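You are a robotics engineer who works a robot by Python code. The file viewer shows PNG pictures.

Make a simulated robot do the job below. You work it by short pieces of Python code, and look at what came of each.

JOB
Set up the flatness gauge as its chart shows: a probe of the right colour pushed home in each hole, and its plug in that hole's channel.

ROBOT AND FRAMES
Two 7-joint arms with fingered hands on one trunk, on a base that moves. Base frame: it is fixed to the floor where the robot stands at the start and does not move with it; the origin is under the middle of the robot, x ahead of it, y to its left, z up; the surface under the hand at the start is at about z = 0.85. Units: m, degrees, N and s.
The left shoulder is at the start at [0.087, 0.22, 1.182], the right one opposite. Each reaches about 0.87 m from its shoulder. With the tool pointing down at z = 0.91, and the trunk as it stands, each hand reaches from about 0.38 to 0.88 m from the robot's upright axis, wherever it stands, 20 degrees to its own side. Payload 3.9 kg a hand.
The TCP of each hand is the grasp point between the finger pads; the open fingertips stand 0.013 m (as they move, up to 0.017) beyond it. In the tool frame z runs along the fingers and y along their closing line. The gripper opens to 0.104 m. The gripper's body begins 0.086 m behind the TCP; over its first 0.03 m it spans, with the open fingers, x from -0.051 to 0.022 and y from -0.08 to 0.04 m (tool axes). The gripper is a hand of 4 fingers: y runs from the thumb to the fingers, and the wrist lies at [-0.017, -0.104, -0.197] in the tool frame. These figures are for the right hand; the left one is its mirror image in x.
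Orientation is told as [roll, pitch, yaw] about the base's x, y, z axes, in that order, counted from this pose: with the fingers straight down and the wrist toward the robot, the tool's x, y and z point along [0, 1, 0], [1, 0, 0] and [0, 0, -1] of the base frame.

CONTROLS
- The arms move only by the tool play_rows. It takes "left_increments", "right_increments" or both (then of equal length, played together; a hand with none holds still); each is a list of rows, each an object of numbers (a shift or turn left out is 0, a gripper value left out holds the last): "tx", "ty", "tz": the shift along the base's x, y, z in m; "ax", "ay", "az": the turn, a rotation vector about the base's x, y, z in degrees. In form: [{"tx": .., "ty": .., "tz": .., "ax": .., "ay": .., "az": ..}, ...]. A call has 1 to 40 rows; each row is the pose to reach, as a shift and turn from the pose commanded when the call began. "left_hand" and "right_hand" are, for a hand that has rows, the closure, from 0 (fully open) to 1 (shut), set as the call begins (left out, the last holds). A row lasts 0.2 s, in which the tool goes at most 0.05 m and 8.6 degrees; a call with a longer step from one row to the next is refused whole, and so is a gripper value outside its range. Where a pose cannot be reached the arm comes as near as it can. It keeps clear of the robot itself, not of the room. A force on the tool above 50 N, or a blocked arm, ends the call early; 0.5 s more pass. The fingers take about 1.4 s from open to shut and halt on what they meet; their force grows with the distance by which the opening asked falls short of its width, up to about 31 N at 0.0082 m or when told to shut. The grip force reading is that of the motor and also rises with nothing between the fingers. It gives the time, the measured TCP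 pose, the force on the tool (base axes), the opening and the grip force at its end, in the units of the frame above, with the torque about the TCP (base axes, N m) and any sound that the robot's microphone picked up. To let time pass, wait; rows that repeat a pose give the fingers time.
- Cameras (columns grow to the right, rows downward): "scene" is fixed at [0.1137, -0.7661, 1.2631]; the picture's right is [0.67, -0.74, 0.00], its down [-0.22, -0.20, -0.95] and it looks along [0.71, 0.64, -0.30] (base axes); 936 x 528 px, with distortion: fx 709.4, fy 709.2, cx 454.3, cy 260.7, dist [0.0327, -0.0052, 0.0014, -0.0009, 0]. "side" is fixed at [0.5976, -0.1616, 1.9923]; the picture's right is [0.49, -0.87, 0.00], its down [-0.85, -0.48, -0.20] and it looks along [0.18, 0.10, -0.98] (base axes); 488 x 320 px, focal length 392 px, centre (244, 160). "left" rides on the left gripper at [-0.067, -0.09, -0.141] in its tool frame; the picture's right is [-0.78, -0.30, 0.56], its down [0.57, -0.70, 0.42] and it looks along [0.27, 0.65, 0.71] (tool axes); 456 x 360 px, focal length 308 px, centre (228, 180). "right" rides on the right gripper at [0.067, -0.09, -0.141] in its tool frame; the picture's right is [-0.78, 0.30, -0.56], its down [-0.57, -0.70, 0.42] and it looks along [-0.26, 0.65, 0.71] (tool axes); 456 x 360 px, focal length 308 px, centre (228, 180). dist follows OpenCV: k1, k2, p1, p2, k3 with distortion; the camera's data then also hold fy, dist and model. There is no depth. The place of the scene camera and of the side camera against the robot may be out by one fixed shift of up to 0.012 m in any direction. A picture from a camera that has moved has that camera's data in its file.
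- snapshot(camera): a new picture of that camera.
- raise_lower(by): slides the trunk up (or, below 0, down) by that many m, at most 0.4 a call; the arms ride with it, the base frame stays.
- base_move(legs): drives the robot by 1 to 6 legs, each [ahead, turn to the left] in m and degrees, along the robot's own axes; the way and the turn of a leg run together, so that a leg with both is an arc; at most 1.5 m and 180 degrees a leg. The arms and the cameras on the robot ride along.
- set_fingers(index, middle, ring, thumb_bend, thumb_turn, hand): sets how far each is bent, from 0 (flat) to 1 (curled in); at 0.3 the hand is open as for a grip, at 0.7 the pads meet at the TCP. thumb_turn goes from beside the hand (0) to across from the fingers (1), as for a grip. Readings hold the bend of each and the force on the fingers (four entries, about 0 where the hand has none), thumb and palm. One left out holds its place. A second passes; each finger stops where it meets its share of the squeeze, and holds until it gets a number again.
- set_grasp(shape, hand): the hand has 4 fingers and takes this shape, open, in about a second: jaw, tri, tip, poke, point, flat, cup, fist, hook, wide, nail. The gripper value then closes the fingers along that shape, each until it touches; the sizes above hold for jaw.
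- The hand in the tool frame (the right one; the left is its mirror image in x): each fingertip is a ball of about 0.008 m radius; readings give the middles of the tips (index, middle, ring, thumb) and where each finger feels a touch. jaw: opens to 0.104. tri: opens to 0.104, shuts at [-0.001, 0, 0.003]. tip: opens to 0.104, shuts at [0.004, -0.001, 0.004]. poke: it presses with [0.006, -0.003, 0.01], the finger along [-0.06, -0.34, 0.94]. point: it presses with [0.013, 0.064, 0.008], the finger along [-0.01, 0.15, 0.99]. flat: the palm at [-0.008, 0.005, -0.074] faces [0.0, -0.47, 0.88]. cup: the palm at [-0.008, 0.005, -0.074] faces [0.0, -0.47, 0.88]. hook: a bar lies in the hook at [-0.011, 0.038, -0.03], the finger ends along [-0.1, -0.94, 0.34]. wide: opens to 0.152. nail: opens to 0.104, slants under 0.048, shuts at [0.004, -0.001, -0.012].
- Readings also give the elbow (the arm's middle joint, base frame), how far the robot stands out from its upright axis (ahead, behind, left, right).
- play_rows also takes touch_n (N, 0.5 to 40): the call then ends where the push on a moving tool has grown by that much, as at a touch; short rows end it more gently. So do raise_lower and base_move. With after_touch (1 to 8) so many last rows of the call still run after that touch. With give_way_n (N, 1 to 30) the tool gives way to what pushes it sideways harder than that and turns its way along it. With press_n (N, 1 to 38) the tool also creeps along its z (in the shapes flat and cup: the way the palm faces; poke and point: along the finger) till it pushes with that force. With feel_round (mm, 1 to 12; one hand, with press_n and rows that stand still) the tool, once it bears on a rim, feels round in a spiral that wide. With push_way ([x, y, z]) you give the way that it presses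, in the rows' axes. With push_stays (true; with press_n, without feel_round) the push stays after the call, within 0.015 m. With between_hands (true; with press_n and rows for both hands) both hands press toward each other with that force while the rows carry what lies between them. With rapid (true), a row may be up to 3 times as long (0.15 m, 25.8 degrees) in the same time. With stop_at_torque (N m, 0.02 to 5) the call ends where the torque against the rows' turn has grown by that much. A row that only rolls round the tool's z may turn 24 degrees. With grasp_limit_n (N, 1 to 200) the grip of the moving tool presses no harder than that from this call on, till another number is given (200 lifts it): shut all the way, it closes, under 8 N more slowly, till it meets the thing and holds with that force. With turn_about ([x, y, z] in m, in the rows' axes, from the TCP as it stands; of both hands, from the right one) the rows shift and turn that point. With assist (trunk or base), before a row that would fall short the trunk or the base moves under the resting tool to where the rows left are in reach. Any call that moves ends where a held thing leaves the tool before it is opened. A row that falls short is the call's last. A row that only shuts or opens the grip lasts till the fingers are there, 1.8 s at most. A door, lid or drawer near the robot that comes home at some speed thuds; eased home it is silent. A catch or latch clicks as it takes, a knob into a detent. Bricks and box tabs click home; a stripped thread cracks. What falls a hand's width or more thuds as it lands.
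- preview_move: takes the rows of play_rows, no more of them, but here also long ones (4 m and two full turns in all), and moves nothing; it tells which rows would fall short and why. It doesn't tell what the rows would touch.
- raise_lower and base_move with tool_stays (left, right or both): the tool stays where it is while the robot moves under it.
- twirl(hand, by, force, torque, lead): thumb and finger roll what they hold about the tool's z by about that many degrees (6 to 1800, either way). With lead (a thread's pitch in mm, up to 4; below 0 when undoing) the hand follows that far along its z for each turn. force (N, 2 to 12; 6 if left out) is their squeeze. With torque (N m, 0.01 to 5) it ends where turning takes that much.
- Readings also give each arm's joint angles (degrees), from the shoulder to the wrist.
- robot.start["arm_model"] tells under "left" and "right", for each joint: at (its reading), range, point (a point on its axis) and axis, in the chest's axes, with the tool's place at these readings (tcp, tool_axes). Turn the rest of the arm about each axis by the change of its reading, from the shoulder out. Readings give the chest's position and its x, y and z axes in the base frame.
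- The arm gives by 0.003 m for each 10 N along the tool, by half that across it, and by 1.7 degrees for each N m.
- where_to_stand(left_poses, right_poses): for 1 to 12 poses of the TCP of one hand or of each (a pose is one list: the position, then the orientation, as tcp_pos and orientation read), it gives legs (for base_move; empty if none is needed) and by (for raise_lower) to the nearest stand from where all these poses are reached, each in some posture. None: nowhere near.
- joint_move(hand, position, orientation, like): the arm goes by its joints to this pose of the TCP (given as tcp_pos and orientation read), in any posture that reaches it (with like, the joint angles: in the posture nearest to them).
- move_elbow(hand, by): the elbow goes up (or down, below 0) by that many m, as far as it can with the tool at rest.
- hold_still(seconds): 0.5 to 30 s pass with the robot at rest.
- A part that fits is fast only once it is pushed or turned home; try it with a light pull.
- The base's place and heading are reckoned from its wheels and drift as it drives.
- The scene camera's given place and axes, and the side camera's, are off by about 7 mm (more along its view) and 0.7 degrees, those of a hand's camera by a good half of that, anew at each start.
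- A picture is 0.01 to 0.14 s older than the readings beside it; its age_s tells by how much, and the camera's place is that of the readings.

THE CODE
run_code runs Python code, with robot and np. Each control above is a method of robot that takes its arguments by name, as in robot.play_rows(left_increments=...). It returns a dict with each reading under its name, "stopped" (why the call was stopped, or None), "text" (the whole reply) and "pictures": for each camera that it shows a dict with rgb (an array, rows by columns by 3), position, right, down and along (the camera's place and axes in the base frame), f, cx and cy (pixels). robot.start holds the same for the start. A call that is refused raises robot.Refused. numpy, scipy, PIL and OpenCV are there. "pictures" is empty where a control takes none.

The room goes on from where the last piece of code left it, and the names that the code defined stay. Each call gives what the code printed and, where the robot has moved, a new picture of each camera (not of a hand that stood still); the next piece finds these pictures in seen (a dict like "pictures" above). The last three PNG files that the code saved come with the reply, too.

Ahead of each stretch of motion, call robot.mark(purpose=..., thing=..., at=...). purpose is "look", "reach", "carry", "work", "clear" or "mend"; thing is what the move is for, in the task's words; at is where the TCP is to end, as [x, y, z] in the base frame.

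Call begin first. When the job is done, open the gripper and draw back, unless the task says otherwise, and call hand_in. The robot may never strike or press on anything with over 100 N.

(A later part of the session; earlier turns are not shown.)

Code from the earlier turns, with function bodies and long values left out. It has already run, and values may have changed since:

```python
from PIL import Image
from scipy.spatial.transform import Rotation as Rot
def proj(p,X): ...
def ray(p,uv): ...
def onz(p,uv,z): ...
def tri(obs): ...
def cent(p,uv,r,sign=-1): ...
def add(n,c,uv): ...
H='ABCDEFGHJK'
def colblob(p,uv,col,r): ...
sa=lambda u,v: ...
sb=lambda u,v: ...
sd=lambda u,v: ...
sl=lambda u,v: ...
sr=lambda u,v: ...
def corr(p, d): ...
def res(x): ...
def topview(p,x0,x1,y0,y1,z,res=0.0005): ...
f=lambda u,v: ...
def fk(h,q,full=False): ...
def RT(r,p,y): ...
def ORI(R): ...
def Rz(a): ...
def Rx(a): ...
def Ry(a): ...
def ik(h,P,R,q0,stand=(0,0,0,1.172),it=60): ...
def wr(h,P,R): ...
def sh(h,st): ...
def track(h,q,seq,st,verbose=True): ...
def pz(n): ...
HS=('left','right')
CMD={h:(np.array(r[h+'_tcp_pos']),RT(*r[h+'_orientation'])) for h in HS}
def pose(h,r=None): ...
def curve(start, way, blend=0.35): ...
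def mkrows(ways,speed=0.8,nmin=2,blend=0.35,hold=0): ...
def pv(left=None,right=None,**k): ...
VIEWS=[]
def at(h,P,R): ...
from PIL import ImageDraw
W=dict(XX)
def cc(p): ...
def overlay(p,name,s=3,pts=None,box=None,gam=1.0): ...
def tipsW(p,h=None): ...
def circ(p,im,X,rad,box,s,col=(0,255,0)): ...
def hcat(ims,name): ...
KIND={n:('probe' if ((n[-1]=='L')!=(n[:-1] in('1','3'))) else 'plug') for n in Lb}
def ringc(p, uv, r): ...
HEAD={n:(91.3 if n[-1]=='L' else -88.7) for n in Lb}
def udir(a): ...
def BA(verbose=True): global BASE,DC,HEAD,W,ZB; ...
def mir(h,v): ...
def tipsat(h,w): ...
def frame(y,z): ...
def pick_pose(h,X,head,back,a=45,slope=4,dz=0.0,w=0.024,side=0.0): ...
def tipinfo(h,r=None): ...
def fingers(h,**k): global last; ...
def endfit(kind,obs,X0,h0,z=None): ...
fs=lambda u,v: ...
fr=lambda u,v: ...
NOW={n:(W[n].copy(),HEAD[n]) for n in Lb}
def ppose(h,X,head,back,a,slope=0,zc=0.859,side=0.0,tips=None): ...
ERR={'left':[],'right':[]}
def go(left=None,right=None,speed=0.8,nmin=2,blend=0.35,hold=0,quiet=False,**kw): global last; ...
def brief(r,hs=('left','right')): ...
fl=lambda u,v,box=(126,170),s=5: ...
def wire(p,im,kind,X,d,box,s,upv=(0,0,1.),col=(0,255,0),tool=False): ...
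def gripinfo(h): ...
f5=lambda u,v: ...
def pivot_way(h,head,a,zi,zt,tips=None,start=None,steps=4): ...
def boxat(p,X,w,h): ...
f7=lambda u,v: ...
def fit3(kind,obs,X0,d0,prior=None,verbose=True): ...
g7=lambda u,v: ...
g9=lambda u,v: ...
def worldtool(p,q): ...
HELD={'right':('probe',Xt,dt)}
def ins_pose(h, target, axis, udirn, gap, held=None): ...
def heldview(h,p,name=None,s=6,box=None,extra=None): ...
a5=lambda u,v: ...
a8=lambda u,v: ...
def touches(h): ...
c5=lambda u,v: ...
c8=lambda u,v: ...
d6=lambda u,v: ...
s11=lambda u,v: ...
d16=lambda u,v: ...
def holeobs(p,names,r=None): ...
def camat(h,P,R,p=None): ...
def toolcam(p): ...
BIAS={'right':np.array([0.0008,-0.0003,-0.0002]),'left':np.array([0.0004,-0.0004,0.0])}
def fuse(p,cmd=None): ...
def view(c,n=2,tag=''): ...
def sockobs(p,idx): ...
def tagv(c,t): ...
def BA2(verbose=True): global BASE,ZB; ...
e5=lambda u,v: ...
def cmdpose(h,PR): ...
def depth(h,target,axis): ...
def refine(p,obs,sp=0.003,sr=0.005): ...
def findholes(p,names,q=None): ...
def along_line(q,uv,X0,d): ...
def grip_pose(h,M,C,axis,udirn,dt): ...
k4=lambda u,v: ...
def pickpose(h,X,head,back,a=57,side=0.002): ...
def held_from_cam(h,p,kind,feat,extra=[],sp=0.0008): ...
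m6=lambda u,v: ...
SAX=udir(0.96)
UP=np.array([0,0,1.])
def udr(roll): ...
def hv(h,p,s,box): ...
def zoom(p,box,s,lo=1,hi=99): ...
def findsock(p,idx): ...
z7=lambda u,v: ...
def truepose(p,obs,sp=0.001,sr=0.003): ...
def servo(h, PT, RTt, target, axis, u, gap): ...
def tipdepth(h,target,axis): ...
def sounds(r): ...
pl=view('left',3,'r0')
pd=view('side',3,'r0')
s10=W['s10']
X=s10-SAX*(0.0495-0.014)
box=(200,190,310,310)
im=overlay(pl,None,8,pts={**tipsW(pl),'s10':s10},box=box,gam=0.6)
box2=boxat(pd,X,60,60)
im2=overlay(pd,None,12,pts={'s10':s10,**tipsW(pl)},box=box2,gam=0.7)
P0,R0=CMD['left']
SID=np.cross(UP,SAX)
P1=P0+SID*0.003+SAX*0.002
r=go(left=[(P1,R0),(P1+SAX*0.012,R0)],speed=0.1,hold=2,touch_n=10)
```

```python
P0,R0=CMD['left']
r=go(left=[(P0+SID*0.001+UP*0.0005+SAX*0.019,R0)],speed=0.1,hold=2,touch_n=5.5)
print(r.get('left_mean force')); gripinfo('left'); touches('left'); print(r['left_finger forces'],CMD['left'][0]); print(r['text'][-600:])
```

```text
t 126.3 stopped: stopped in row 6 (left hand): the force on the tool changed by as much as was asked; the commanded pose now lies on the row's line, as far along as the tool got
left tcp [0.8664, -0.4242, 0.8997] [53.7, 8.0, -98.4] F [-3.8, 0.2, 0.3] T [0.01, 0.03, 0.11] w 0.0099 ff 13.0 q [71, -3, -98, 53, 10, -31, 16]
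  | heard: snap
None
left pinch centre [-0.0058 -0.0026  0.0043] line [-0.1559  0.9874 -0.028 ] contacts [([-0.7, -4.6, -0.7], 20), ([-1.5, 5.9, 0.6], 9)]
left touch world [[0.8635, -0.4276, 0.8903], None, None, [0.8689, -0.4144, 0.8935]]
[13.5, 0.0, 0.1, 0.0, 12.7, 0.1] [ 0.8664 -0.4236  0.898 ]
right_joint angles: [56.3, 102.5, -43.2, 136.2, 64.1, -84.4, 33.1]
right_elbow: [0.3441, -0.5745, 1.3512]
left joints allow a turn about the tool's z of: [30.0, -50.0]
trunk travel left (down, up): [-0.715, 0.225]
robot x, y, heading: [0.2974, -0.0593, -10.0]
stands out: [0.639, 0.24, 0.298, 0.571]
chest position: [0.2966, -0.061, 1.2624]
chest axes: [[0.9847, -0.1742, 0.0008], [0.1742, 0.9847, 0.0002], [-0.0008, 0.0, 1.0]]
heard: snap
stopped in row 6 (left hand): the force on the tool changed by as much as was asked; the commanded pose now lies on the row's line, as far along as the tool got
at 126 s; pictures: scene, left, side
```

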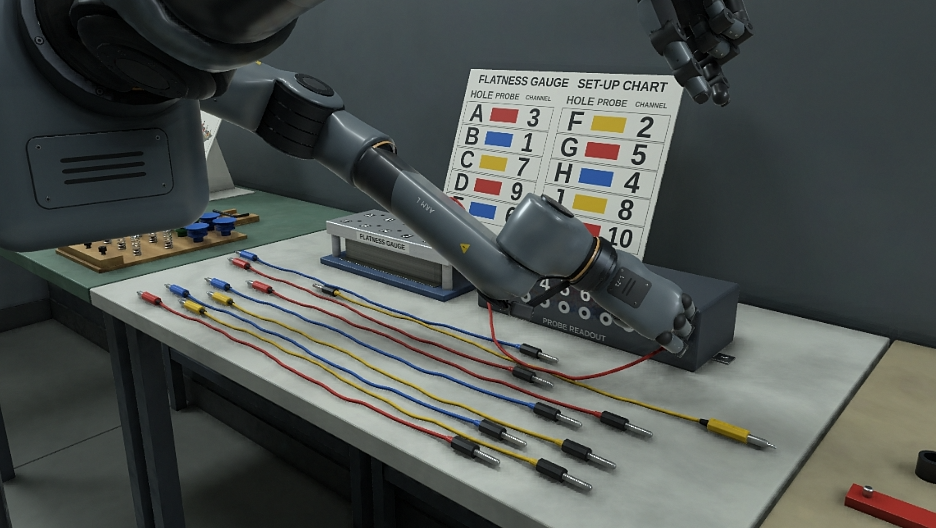

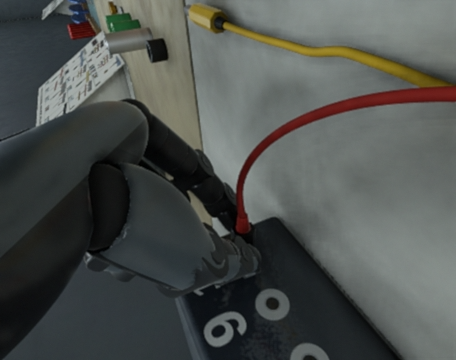

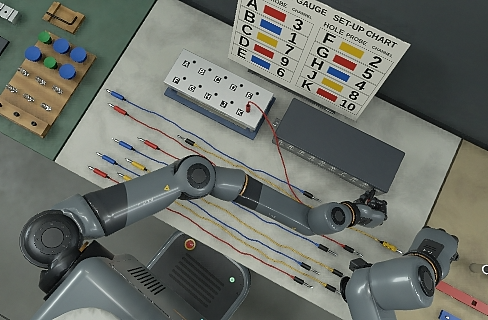

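```python
P0,R0=CMD['left']; Ph=pose('left')[0]
robot.mark(purpose='work',thing='light pull on the red plug in channel 10',at=(P0-SAX*0.008).tolist())
r=go(left=[(P0-SAX*0.008,R0)],speed=0.1,hold=2)
print(r.get('left_mean force'),'moved',1000*(pose('left')[0]-Ph)@SAX); gripinfo('left')
```

```text
t 127.7 stopped: None
left tcp [0.8657, -0.4224, 0.8993] [54.7, 8.0, -98.1] F [4.4, -1.4, 0.5] T [-0.05, -0.04, 0.0] w 0.0092 ff 15.3 q [71, -2, -97, 54, 8, -33, 17]
[5.67, -3.7, 1.83] moved -0.6697438665395024
left pinch centre [-0.0094 -0.0011  0.0034] line [0.0786 0.9967 0.0207] contacts [([0.3, -4.2, 0.7], 14), ([1.3, 5.9, 1.4], 14)]
at 128 s; pictures: scene, side
```

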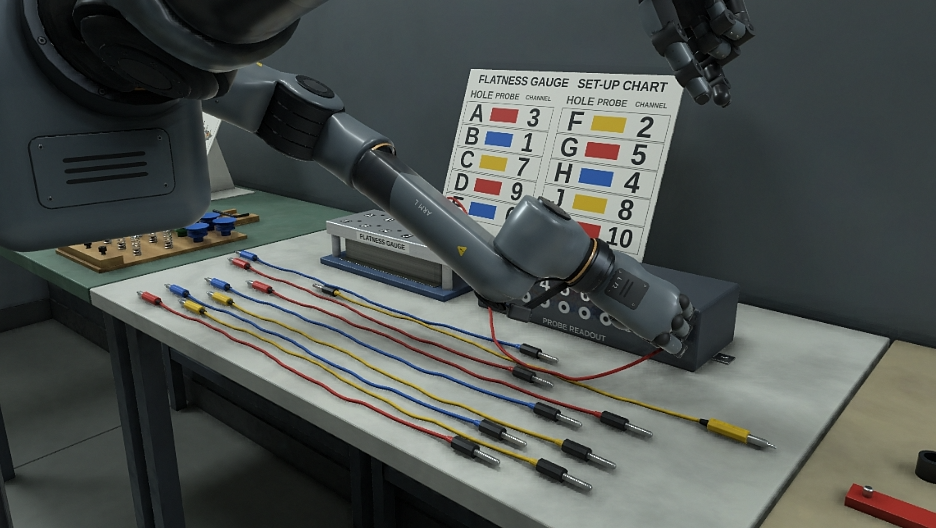

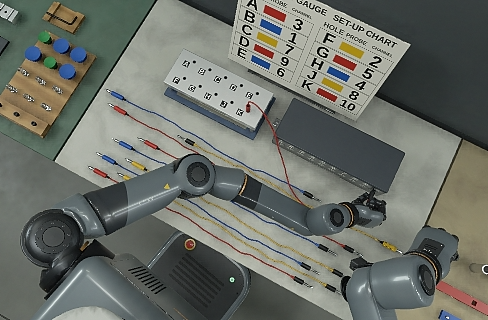

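```python
robot.mark(purpose='clear',thing='red plug in channel 10',at=(CMD['left'][0]-SAX*0.04+UP*0.04).tolist())
r=fingers('left',index=0.64,thumb_bend=0.58)
print(NOW, {k:(np.round(W[k],4).tolist(),round(HEAD[k],1),KIND[k]) for k in HEAD})
ps=view('scene',3,'r1'); pd=view('side',3,'r1')
def endnow(n):
    return NOW[n] if n in NOW else (W[n],HEAD[n])
```

```text
left w 0.0279 ff 0.0 bend [0.64, 1.0, 1.0, 0.58, 0.95] F [0.1, 0.4, 0.2] stopped None
left index [ 0.8571 -0.4371  0.8883] thumb [ 0.8627 -0.3939  0.8952] tool [-0.0076  0.0166  0.0041] [-0.0073 -0.0275  0.0029] forces [0.1, 0.1, 0.0, 0.0, 0.0, 0.1] {}
{'1L': (array([0.8185, 0.3694, 0.8562]), np.float64(105.14748112538193)), '2L': (array([0.7831, 0.3859, 0.8566]), np.float64(91.18373520893334)), '3L': (array([0.763 , 0.116 , 0.8567]), np.float64(91.3)), '4L': (array([0.7464, 0.3535, 0.8566]), np.float64(91.3)), '5L': (array([0.7   , 0.2136, 0.8567]), np.float64(91.3)), '6L': (array([0.6622, 0.2789, 0.8566]), np.float64(91.3)), '7L': (array([0.6276, 0.2135, 0.8566]), np.float64(91.3)), '8L': (array([0.6013, 0.2994, 0.8566]), np.float64(91.3)), '9L': (array([0.58  , 0.212 , 0.8566]), np.float64(91.3)), '10L': (array([0.5554, 0.3008, 0.8566]), np.float64(91.3)), '1R': (array([ 0.8259, -0.2025,  0.8566]), np.float64(-38.598862923149085)), '2R': (array([ 0.7938, -0.2676,  0.8566]), np.float64(-88.55372007610171)), '3R': (array([ 0.7753, -0.534 ,  0.8567]), np.float64(-88.7)), '4R': (array([ 0.7336, -0.2989,  0.8567]), np.float64(-88.7)), '5R': (array([ 0.7129, -0.4365,  0.8566]), np.float64(-88.7)), '6R': (array([ 0.6797, -0.3721,  0.8567]), np.float64(-88.7)), '7R': (array([ 0.638 , -0.4379,  0.8566]), np.float64(-88.7)), '8R': (array([ 0.611 , -0.351 ,  0.8566]), np.float64(-88.7)), '9R': (array([ 0.5927, -0.4391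,  0.8566]), np.float64(-88.7)), '10R': (array([ 0.5671, -0.352 ,  0.8567]), np.float64(-88.7))} {'1L': ([0.8313, 0.3761, 0.8566], np.float64(89.7), 'plug'), '2L': ([0.7832, 0.3859, 0.8566], np.float64(91.2), 'probe'), '3L': ([0.763, 0.116, 0.8567], np.float64(91.3), 'plug'), '4L': ([0.7464, 0.3535, 0.8566], np.float64(91.3), 'probe'), '5L': ([0.7, 0.2136, 0.8567], np.float64(91.3), 'probe'), '6L': ([0.6622, 0.2789, 0.8566], np.float64(91.3), 'probe'), '7L': ([0.6276, 0.2135, 0.8566], np.float64(91.3), 'probe'), '8L': ([0.6013, 0.2994, 0.8566], np.float64(91.3), 'probe'), '9L': ([0.58, 0.212, 0.8566], np.float64(91.3), 'probe'), '10L': ([0.5554, 0.3008, 0.8566], np.float64(91.3), 'probe'), '1R': ([0.8359, -0.2754, 0.8567], np.float64(-89.3), 'probe'), '2R': ([0.7951, -0.2659, 0.8567], np.float64(-88.8), 'plug'), '3R': ([0.7753, -0.534, 0.8567], np.float64(-88.7), 'probe'), '4R': ([0.7335, -0.2989, 0.8566], np.float64(-88.7), 'plug'), '5R': ([0.7129, -0.4365, 0.8566], np.float64(-88.7), 'plug'), '6R': ([0.6796, -0.3721, 0.8566], np.float64(-88.7), 'plug'), '7R': ([0.638, -0.4379, 0.8566], np.float64(-88.7), 'plug'), '8R': ([0.611, -0.3511, 0.8566], np.float64(-88.7), 'plug'), '9R': ([0.5927, -0.4391, 0.8566], np.float64(-88.7), 'plug'), '10R': ([0.5672, -0.352, 0.8567], np.float64(-88.7), 'plug')}
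at 129 s; pictures: scene, left, side
```

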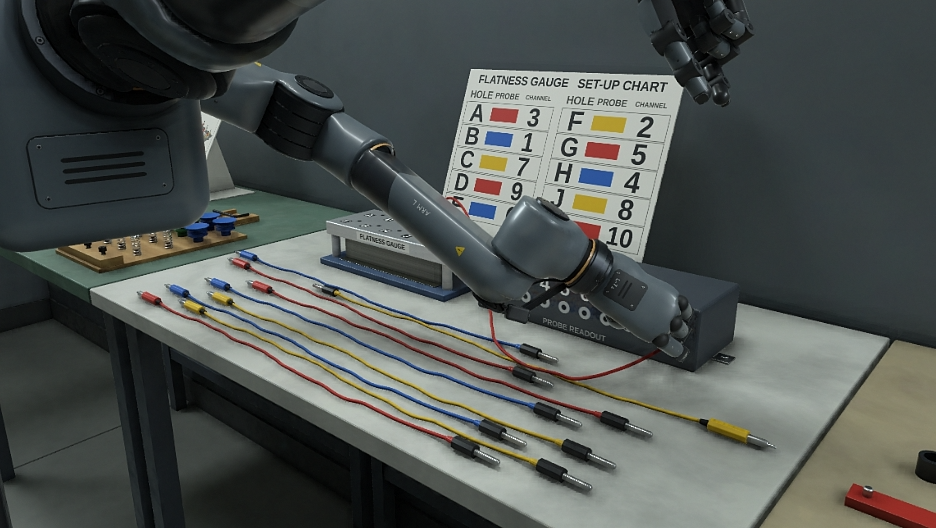

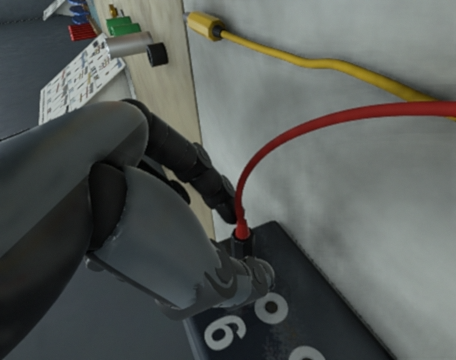

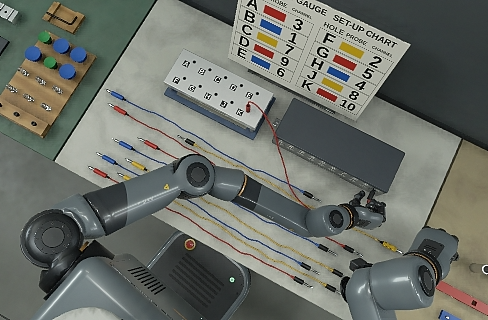

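```python
def endim(p,n,w=70,h=50,s=8,gam=0.8):
    X,hd=NOW[n]; box=boxat(p,X+udir(hd)*0.008,w,h); im=overlay(p,None,s,pts={},box=box,gam=gam); wire(p,im,KIND[n],X,udir(hd),box,s)
    ImageDraw.Draw(im).text((4,4),f'{n} {p["cam"]} {box[:2]} x{s}',fill=(255,255,0)); return im
def grid(ims,name,nc=2):
    w=max(i.width for i in ims); h=max(i.height for i in ims); nr=(len(ims)+nc-1)//nc
    o=Image.new('RGB',(w*nc,h*nr))
    for k,i in enumerate(ims): o.paste(i,((k%nc)*w,(k//nc)*h))
    o.save(name)
grid([endim(ps,'2L'),endim(pd,'2L',47,33,12),endim(ps,'2R'),endim(pd,'2R',47,33,12)],'a.png')
PL,RL=pickpose('left',*NOW['2L'],0.009,a=58); PR_,RR_=pickpose('right',*NOW['2R'],0.005,a=58)
print(PL,ORI(RL),PR_,ORI(RR_))
P0,R0=CMD['left']
def slerp(Ra,Rb,t): return Rot.from_rotvec(Rot.from_matrix(Rb@Ra.T).as_rotvec()*t).as_matrix()@Ra
wl=[(P0-SAX*0.035+UP*0.035,R0),(np.array([0.77,-0.33,1.03]),slerp(R0,RL,0.1)),(np.array([0.74,0.1,1.03]),slerp(R0,RL,0.65)),(PL+UP*0.06-udir(91)*0.04,RL)]
pv(left=wl,speed=0.8)
print(np.degrees(Rot.from_matrix(RL@R0.T).as_rotvec()), np.degrees(Rot.from_matrix(RR_@CMD['right'][1].T).as_rotvec()))
```

```text
[0.7948 0.3807 0.8654] [58.0963  5.5166  5.9177] [ 0.8054 -0.2652  0.8657] [-58.1485   4.2965  -3.8438]
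rows 24
every row is in reach
left fingertips at the last pose, as now bent (base frame): [[0.812, 0.343, 0.916], [0.798, 0.3, 0.966], [0.797, 0.306, 0.984], [0.77, 0.337, 0.92]]
[  1.0917  -5.2786 103.8822] [-22.9948  -0.491    0.4403]
at 129 s; pictures: scene, side, a.png
```

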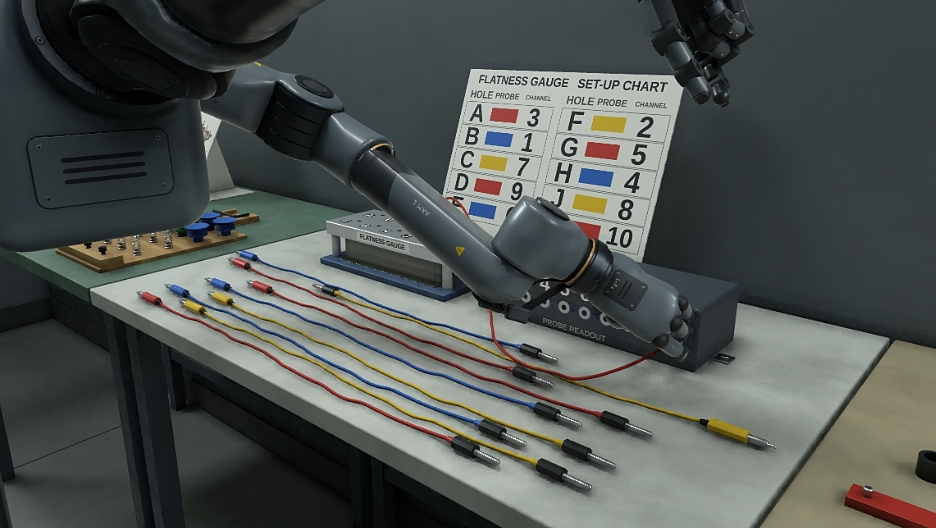

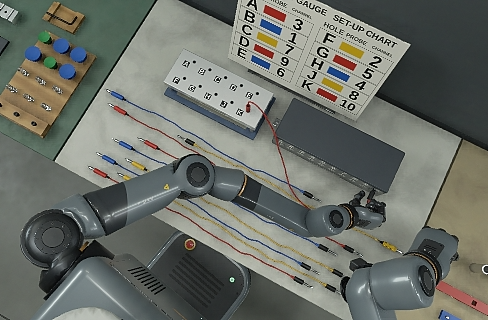

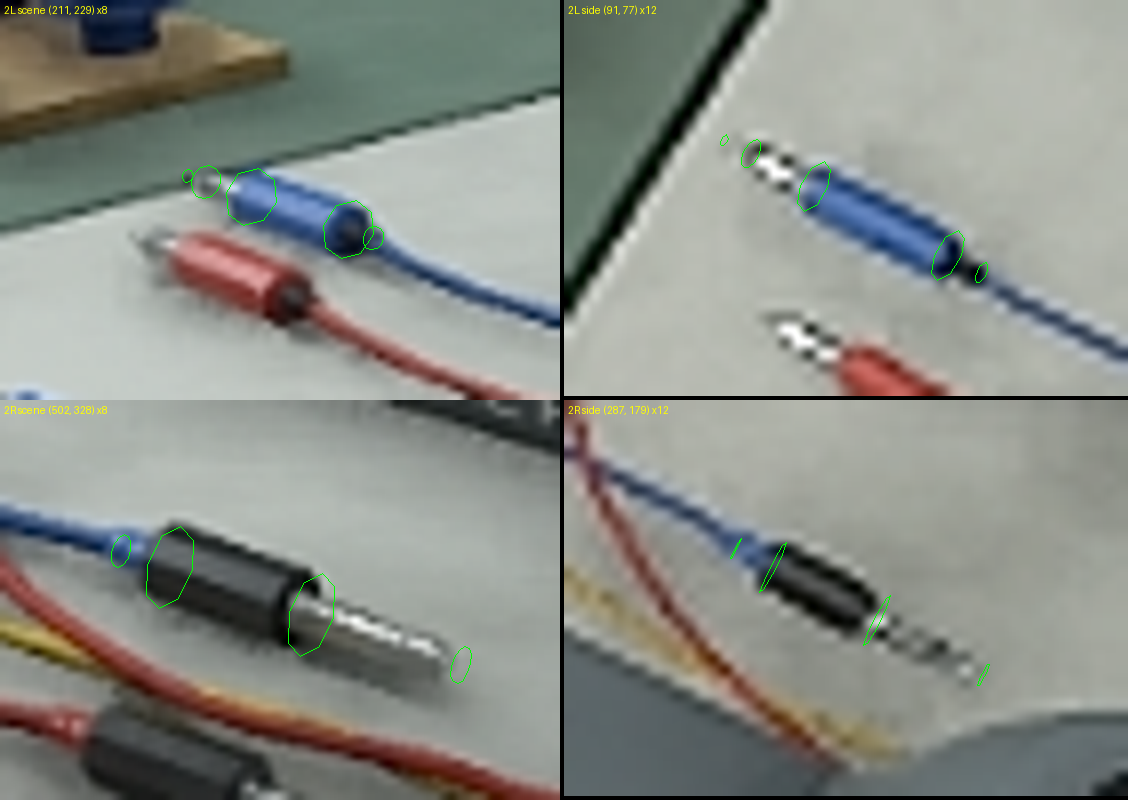

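```python
NOW['2R']=(W['2R'].copy(),HEAD['2R'])
PL,RL=pickpose('left',*NOW['2L'],0.009,a=58); PR_,RR_=pickpose('right',*NOW['2R'],0.005,a=58)
P0,R0=CMD['left']
robot.mark(purpose='clear',thing='red plug in channel 10',at=(P0-SAX*0.03+UP*0.03).tolist())
go(left=[(P0-SAX*0.03+UP*0.03,R0)],speed=0.5,quiet=True)
P1,R1=CMD['left']; Pr,Rr=CMD['right']
wl=[(np.array([0.775,-0.35,1.02]),slerp(R0,RL,0.1)),(np.array([0.745,0.1,1.03]),slerp(R0,RL,0.65)),(PL+UP*0.09-udir(91)*0.03,RL),(PL+UP*0.03,RL)]
wr=[(np.array([0.75,-0.47,1.17]),slerp(Rr,RR_,0.3)),(PR_+UP*0.12+udir(-89)*0.03,RR_),(PR_+UP*0.03,RR_)]
pv(left=wl,right=wr,speed=0.8)
robot.mark(purpose='reach',thing='blue lead: probe (left hand) and plug (right hand)',at=PL.tolist())
r=go(left=wl,right=wr,speed=0.8)
fingers('left',index=0.73,thumb_bend=0.55); fingers('right',index=0.73,thumb_bend=0.55)
pl=view('left',2,'h2'); pr=view('right',2,'h2'); ps=view('scene',3,'h2'); pd=view('side',3,'h2')
grid([endim(pl,'2L',150,120,5,0.7),endim(pr,'2R',150,120,5,0.7)],'a.png')
Xp=W['s10']-SAX*0.014; box=boxat(ps,Xp,70,50); im=overlay(ps,None,10,pts={},box=box,gam=0.6); im0=im.copy(); wire(ps,im,'plug',Xp,SAX,box,10); hcat([im0,im],'b.png')
```

```text
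rows 24
every row is in reach
left fingertips at the last pose, as now bent (base frame): [[0.812, 0.383, 0.886], [0.798, 0.34, 0.936], [0.796, 0.346, 0.954], [0.769, 0.377, 0.89]]
right fingertips at the last pose, as now bent (base frame): [[0.824, -0.263, 0.889], [0.806, -0.221, 0.938], [0.804, -0.226, 0.957], [0.783, -0.26, 0.893]]
t 135.1 stopped: None
left tcp [0.7978, 0.3817, 0.8967] [58.5, 5.6, 5.9] F [0.5, 1.1, -0.4] T [0.0, -0.01, -0.02] w 0.0275 ff 0.1 q [-11, 57, -25, 110, -16, -86, 33]
right tcp [0.8062, -0.2629, 0.8983] [-57.9, 4.3, -4.0] F [-0.8, 0.9, -0.9] T [-0.01, 0.01, 0.0] w 0.0261 ff 0.1 q [58, 26, -93, 93, 14, -110, 58]
left w 0.0154 ff 0.0 bend [0.73, 1.0, 1.0, 0.6, 0.95] F [0.2, -0.8, 0.4] stopped None
left index [0.7994 0.3783 0.8907] thumb [0.7681 0.3774 0.8909] tool [-0.0067  0.0021  0.0003] [-0.0079 -0.0291  0.0037] forces [0.1, 0.0, 0.0, 0.0, 0.0, 0.0] {}
right w 0.0162 ff 0.0 bend [0.73, 1.0, 1.0, 0.6, 0.95] F [0.0, 0.8, 0.1] stopped None
right index [ 0.8079 -0.2587  0.8931] thumb [ 0.7767 -0.259   0.892 ] tool [ 0.007   0.0017 -0.001 ] [ 0.0086 -0.0292  0.0029] forces [0.1, 0.0, 0.0, 0.0, 0.0, 0.0] {}
at 137 s; pictures: scene, right, left, side, a.png, b.png
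```

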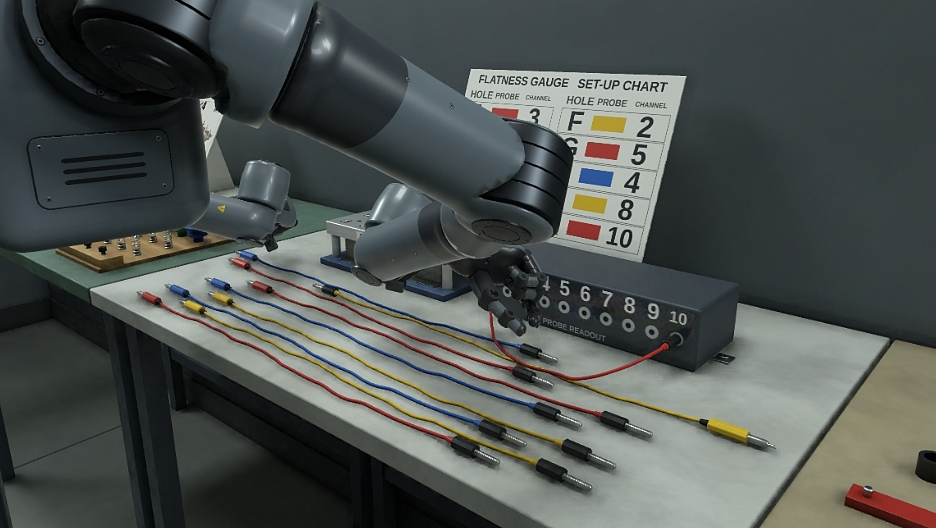

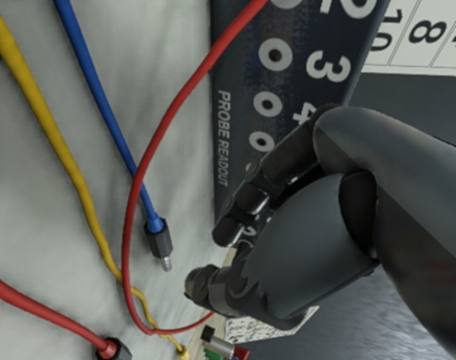

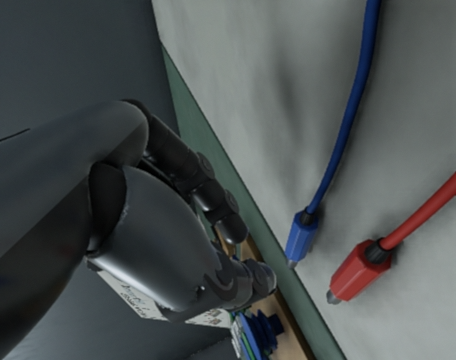

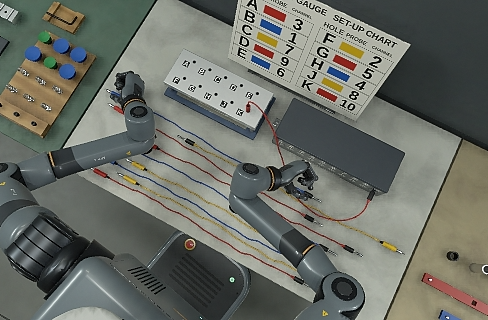

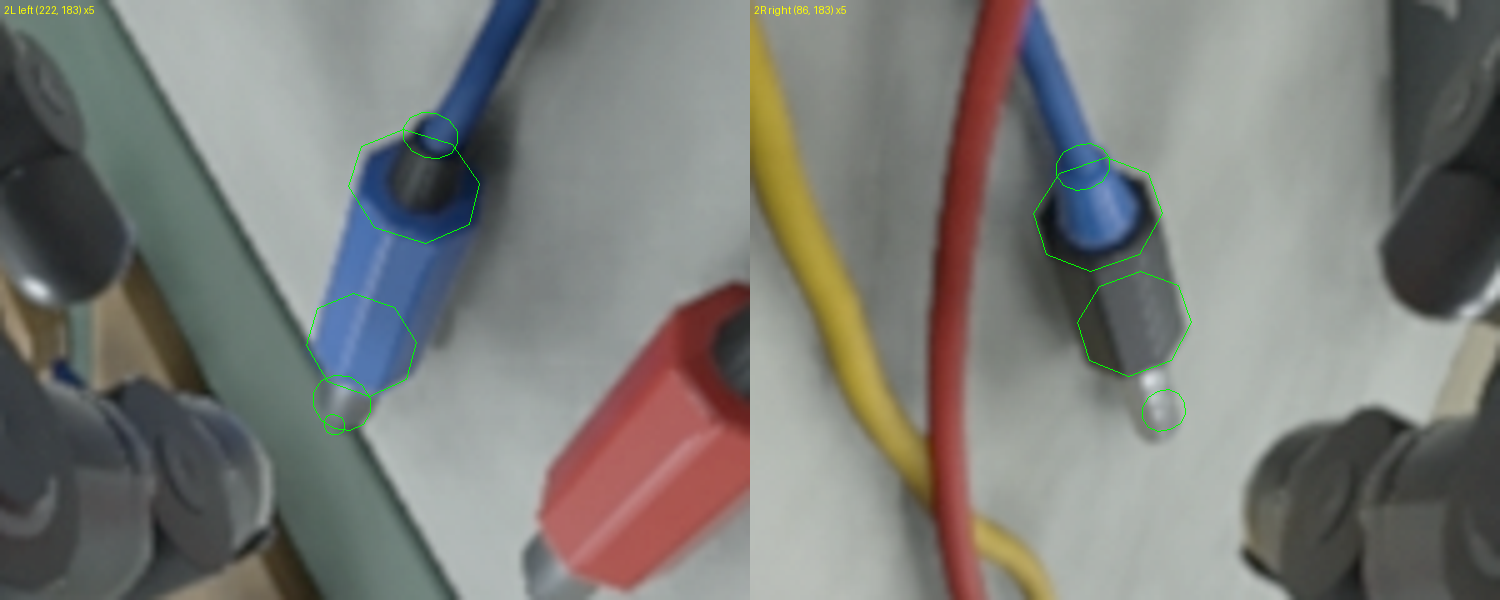

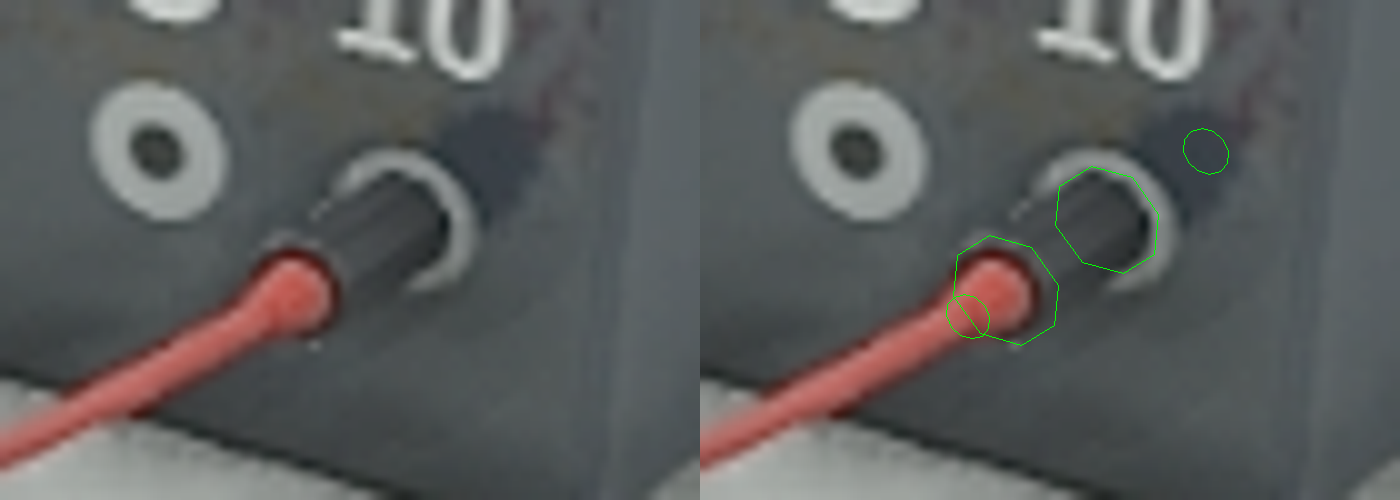

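```python
go(left=[(PL+UP*0.006,RL)],right=[(PR_+UP*0.006,RR_)],speed=0.4)
r=go(left=[(PL-UP*0.003,RL)],speed=0.1,touch_n=2); print('dz',1000*(CMD['left'][0]-PL)); touches('left')
r=go(right=[(PR_-UP*0.003,RR_)],speed=0.1,touch_n=2); print('dz',1000*(CMD['right'][0]-PR_)); touches('right')
print([ (p['tag'],p['cam'],np.round(np.array(p['tips'])[[0,3]]*1000,1).tolist()) for p in VIEWS if p.get('tips') and np.array(p['tips'])[3][1]<-0.03][-4:])
```

```text
t 138.0 stopped: None
left tcp [0.7952, 0.3815, 0.872] [58.5, 5.6, 5.9] F [-0.1, 0.1, -0.3] T [0.01, 0.05, -0.01] w 0.0153 ff 0.1 q [-10, 56, -27, 106, -18, -84, 35]
right tcp [0.8065, -0.2625, 0.8752] [-57.9, 4.3, -4.0] F [0.2, 0.6, -0.6] T [-0.01, 0.01, 0.01] w 0.0162 ff 0.0 q [57, 25, -94, 89, 13, -108, 60]
t 139.4 stopped: stopped in row 3 (left hand): the force on the tool changed by as much as was asked; the commanded pose now lies on the row's line, as far along as the tool got
left tcp [0.7972, 0.3818, 0.8632] [58.5, 5.6, 5.9] F [0.1, 1.1, 1.8] T [0.01, -0.01, 0.02] w 0.0147 ff 0.8 q [-10, 55, -28, 104, -19, -83, 36]
dz [ 0.      0.     -2.2556]
left touch world [[0.7954, 0.3835, 0.8499], None, None, None]
t 140.6 stopped: None
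right tcp [0.8068, -0.2625, 0.8659] [-57.9, 4.3, -4.0] F [0.5, 0.0, 0.1] T [-0.01, 0.01, -0.01] w 0.0162 ff 0.0 q [56, 24, -95, 87, 12, -107, 60]
dz [ 0.  0. -3.]
right touch world []
[('B', 'right', [[6.5, -4.8, -5.0], [8.1, -39.3, 2.8]]), ('C', 'right', [[7.1, 1.5, 0.0], [7.6, -36.2, 2.8]]), ('plug1', 'left', [[-6.7, 2.2, 0.4], [-8.4, -35.7, 3.0]]), ('plug2', 'left', [[-6.7, 2.2, 0.4], [-8.4, -35.7, 3.0]])]
at 141 s; pictures: scene, right, left, side
```

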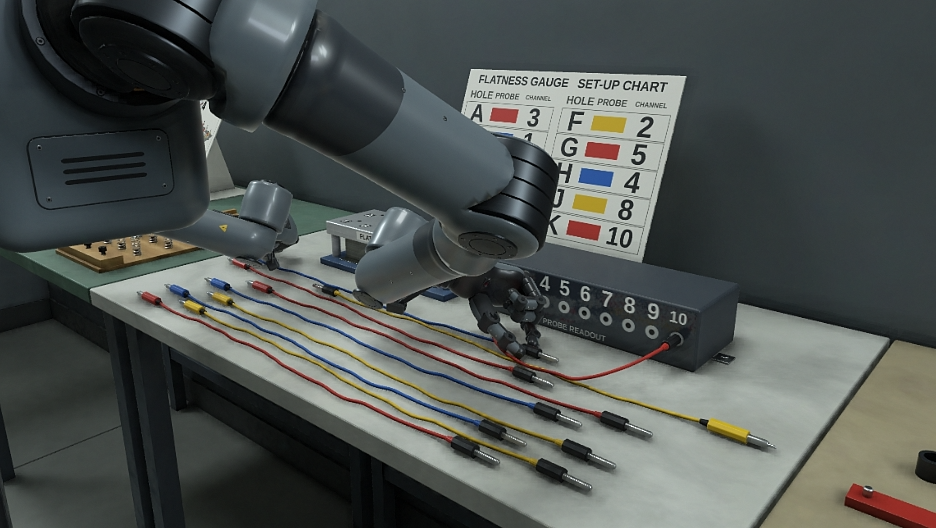

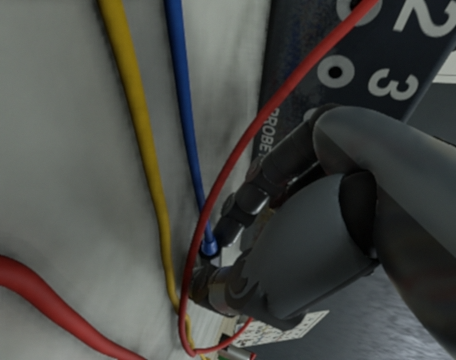

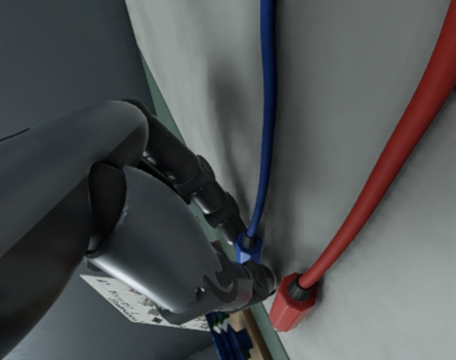

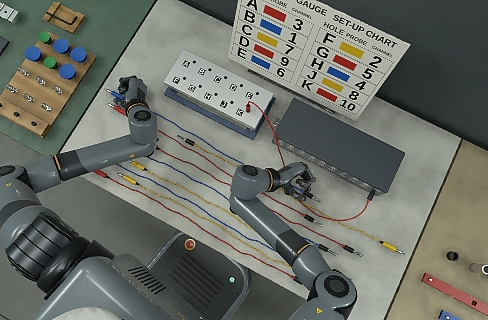

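```python
print(np.round(np.array(ERR['right'][-4:])*[1000,1000,1000,1,1,1],1)); print(np.round(np.array(ERR['left'][-4:])*[1000,1000,1000,1,1,1],1))
BIAS['right']=np.mean([e[:3] for e in ERR['right'][-3:]],0)
PR_,RR_=pickpose('right',*NOW['2R'],0.005,a=58)
r=go(right=[(PR_-UP*0.003,RR_)],speed=0.1,touch_n=2); print('dz',1000*(CMD['right'][0]-PR_)); touches('right')
fingers('left',thumb_bend=0.64); gripinfo('left')
fingers('right',thumb_bend=0.64); gripinfo('right')
```

```text
[[ 0.5  0.5  2.2  0.   0.1 -0. ]
 [-0.5  0.6  2.6  0.2 -0.   0.1]
 [-0.2  1.   3.5  0.2 -0.   0.1]
 [ 0.1  1.   3.2  0.2 -0.   0.1]]
[[ 7.3  1.3  1.3 -0.1 -0.6  0.3]
 [ 3.5  0.2  0.2 -0.2 -0.3 -0. ]
 [ 3.   1.   1.3  0.4  0.1 -0.1]
 [ 0.4  0.8  0.6  0.4  0.1 -0.1]]
t 141.8 stopped: stopped in row 2 (right hand): the force on the tool changed by as much as was asked; the commanded pose now lies on the row's line, as far along as the tool got
right tcp [0.809, -0.2637, 0.8641] [-57.9, 4.3, -4.0] F [1.1, -0.2, 2.0] T [0.04, 0.05, 0.03] w 0.0165 ff 1.1 q [56, 24, -95, 87, 12, -106, 60]
dz [-0.9794  1.1376  0.251 ]
right touch world [None, None, None, [0.774, -0.2662, 0.8495]]
left w 0.0093 ff 15.2 bend [0.7, 1.0, 1.0, 0.63, 0.97] F [-0.1, 1.2, 5.8] stopped None
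left index [0.8072 0.3804 0.8588] thumb [0.7823 0.3784 0.8621] tool [-0.0075  0.0108  0.002 ] [-0.0066 -0.0144  0.002 ] forces [17.9, 0.1, 0.0, 0.0, 12.8, 0.0] {'left_touch': [[-0.0099, 0.0073, 0.0053], None, None, [-0.0076, -0.0086, 0.0016]]}
left pinch centre [-0.007  -0.0018  0.002 ] line [-0.0357  0.9994  0.    ] contacts [([-2.4, -3.5, 3.3], 51), ([-1.0, 5.8, -0.4], 9)]
right w 0.009 ff 16.2 bend [0.71, 1.0, 1.0, 0.64, 0.96] F [-1.4, -0.4, 5.3] stopped None
right index [ 0.8135 -0.2609  0.8595] thumb [ 0.789  -0.2602  0.8597] tool [0.007  0.0071 0.0014] [ 0.0078 -0.0173  0.0032] forces [18.6, 0.0, 0.1, 0.0, 15.3, 0.0] {'right_touch': [[0.0088, 0.0028, 0.0042], None, None, [0.0092, -0.0108, 0.0039]]}
right pinch centre [ 0.0074 -0.0051  0.0023] line [-0.0327  0.9968 -0.0735] contacts [([1.8, -4.3, 2.8], 33), ([1.4, 6.5, 0.7], 17)]
at 145 s; pictures: scene, right, left, side
```

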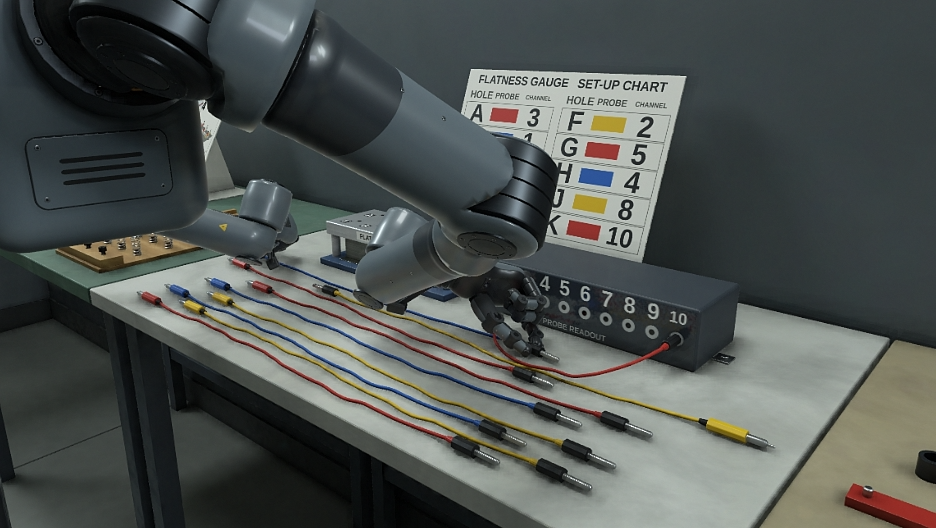

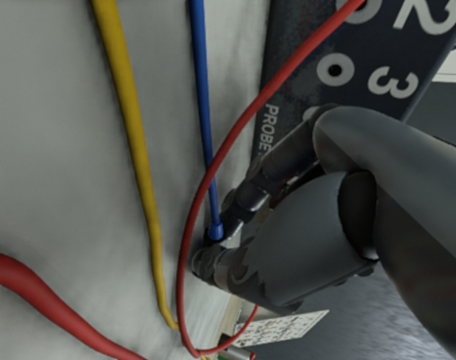

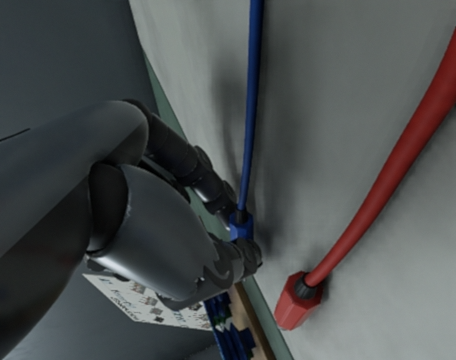

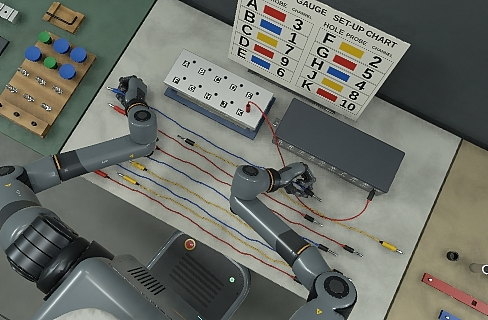

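```python
robot.mark(purpose='carry',thing='blue lead: probe to hole E, plug to channel 6',at=[0.965,0.005,1.0])
r=go(left=[(CMD['left'][0]+UP*0.02,RL)],right=[(CMD['right'][0]+UP*0.02,RR_)],speed=0.2)
for h in HS: gripinfo(h); print(r[h+'_finger forces'],r[h+'_bend'])
pl=view('left',2,'g2'); pr=view('right',2,'g2')
hcat([overlay(pl,None,6,pts=tipsW(pl),box=(180,170,310,310),gam=0.6),overlay(pr,None,6,pts=tipsW(pr),box=(146,170,276,310),gam=0.6)],'a.png')
```

```text
t 146.1 stopped: None
left tcp [0.7969, 0.3823, 0.8851] [58.4, 5.6, 6.0] F [-0.1, -0.3, -0.4] T [0.06, -0.03, -0.03] w 0.0094 ff 12.3 q [-10, 56, -26, 108, -17, -85, 34]
right tcp [0.8082, -0.2625, 0.8852] [-57.9, 4.3, -4.2] F [1.4, 1.0, 0.2] T [0.02, 0.01, -0.05] w 0.0092 ff 13.3 q [57, 25, -93, 90, 12, -108, 59]
left pinch centre [-0.007  -0.0018  0.002 ] line [-0.0357  0.9994  0.    ] contacts [([-1.1, -4.8, 1.3], 21), ([-1.1, 6.7, -0.1], 7)]
[12.0, 0.1, 0.0, 0.1, 12.2, 0.0] [0.7, 1.0, 1.0, 0.63, 0.97]
right pinch centre [ 0.0083 -0.0042  0.0028] line [-0.0712  0.9969  0.0335] contacts [([1.5, -2.4, -0.6], 29), ([0.9, 5.7, 1.5], 18)]
[13.1, 0.1, 0.0, 0.1, 13.1, 0.0] [0.7, 1.0, 1.0, 0.63, 0.95]
at 146 s; pictures: scene, right, left, side, a.png
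```

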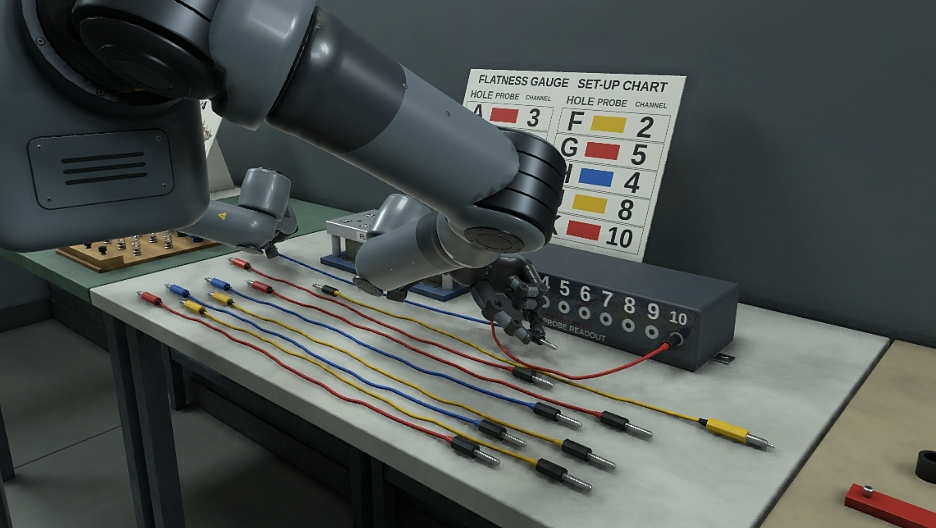

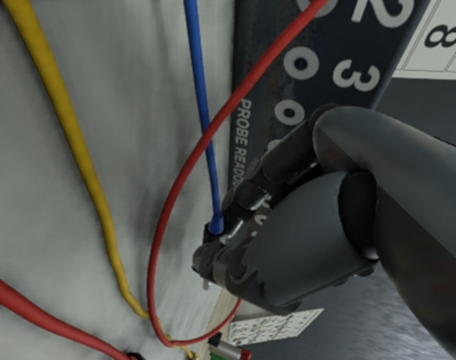

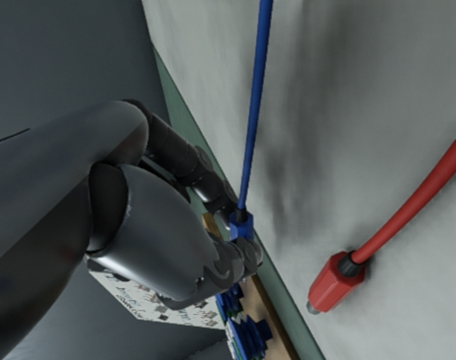

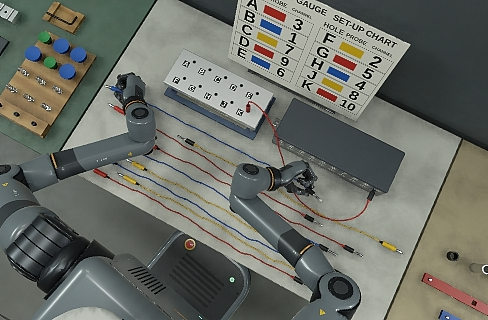

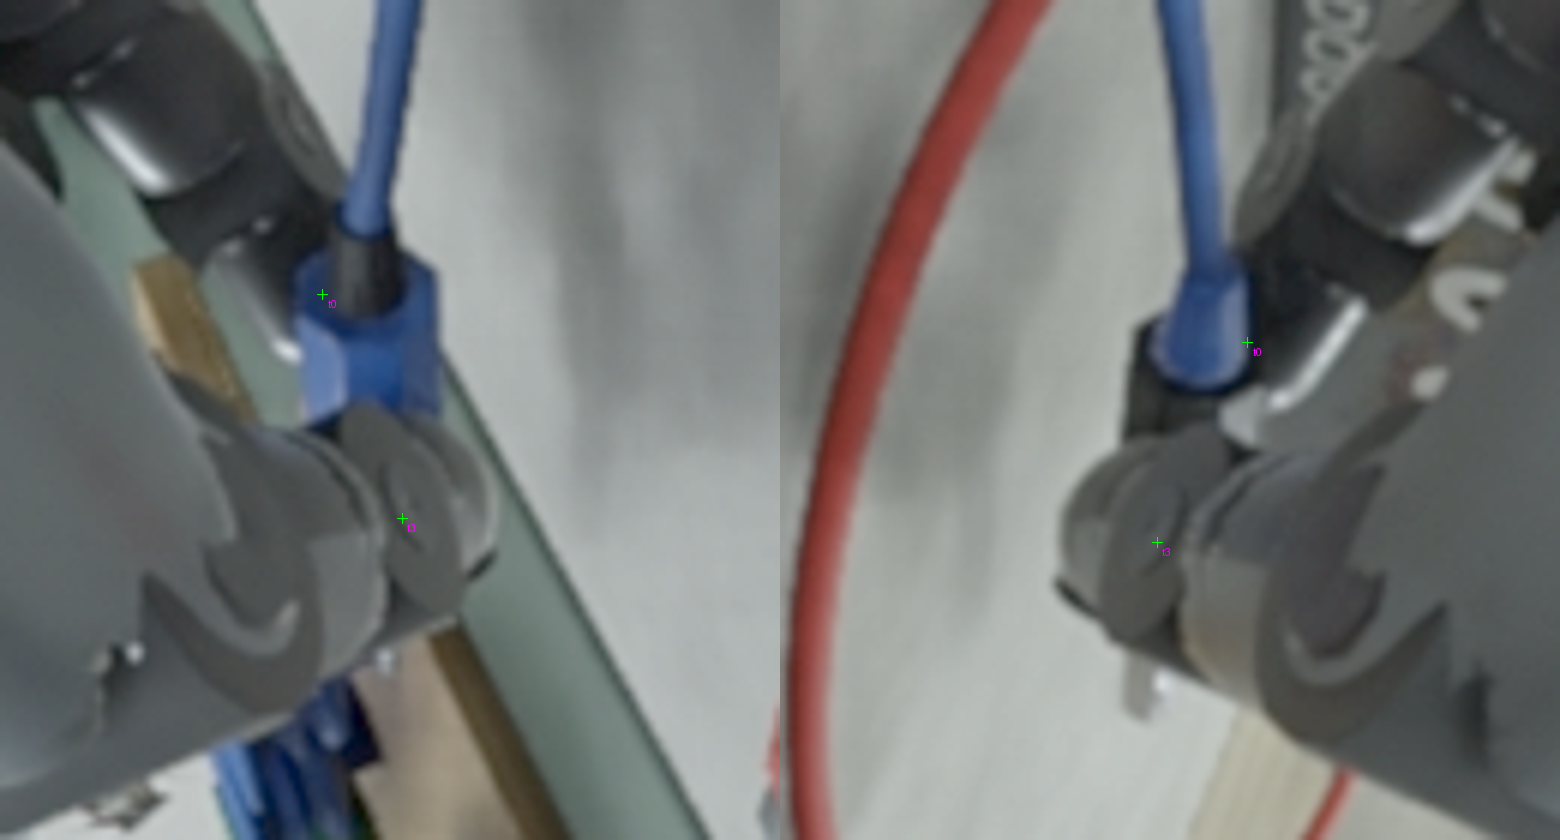

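```python
ps=view('scene',3,'g2'); pd=view('side',3,'g2')
held_from_cam('left',pl,'probe',[('rear',(241.2,218.7),0.7),('boot',(241,207),1.2),('tip',(244.2,280.8),1.0)])
held_from_cam('right',pr,'plug',[('rear',(215.5,228.3),0.7),('boot',(218,214.7),1.2),('tip',(206,287),1.0)])
def hv2(h,p,w,hh,s,ahead=0.015):
    kind,Xt,dt=HELD[h]; P,R=tagv(h,p['tag'])['pose']; X=P+R@Xt; d=R@dt
    box=boxat(p,X+d*ahead,w,hh)
    im=overlay(p,None,s,pts={k:v for k,v in W.items() if k in H or k[0]=='s'},box=box,gam=0.7); wire(p,im,kind,X,d,box,s,upv=R[:,1])
    ImageDraw.Draw(im).text((4,4),f'{h} in {p["cam"]} {box[:2]} x{s}',fill=(255,255,0)); return im
grid([hv2('left',pl,110,110,5),hv2('left',pd,46,46,12),hv2('left',ps,55,55,10),hv2('right',pr,110,110,5),hv2('right',pd,46,46,12),hv2('right',ps,55,55,10)],'a.png',3)
```

```text
probe [-0.0053 -0.0015  0.0072] [ 0.5448 -0.0699  0.8356] [ 0.1  0.3 -0.3 -0.4 -0.1 -0.   0.2  0.1 -0.1]
pinch along -5.3 off [ 1.2  0.  -0.7] tilt 56.9
plug [ 0.0083 -0.0043  0.0066] [-0.5011 -0.1849  0.8454] [ 0.4 -0.2 -0.   0.3  0.2  0.1 -0.9  0.2 -0.5]
pinch along -3.3 off [-1.8  0.2 -1. ] tilt 59.3
at 146 s; pictures: a.png
```

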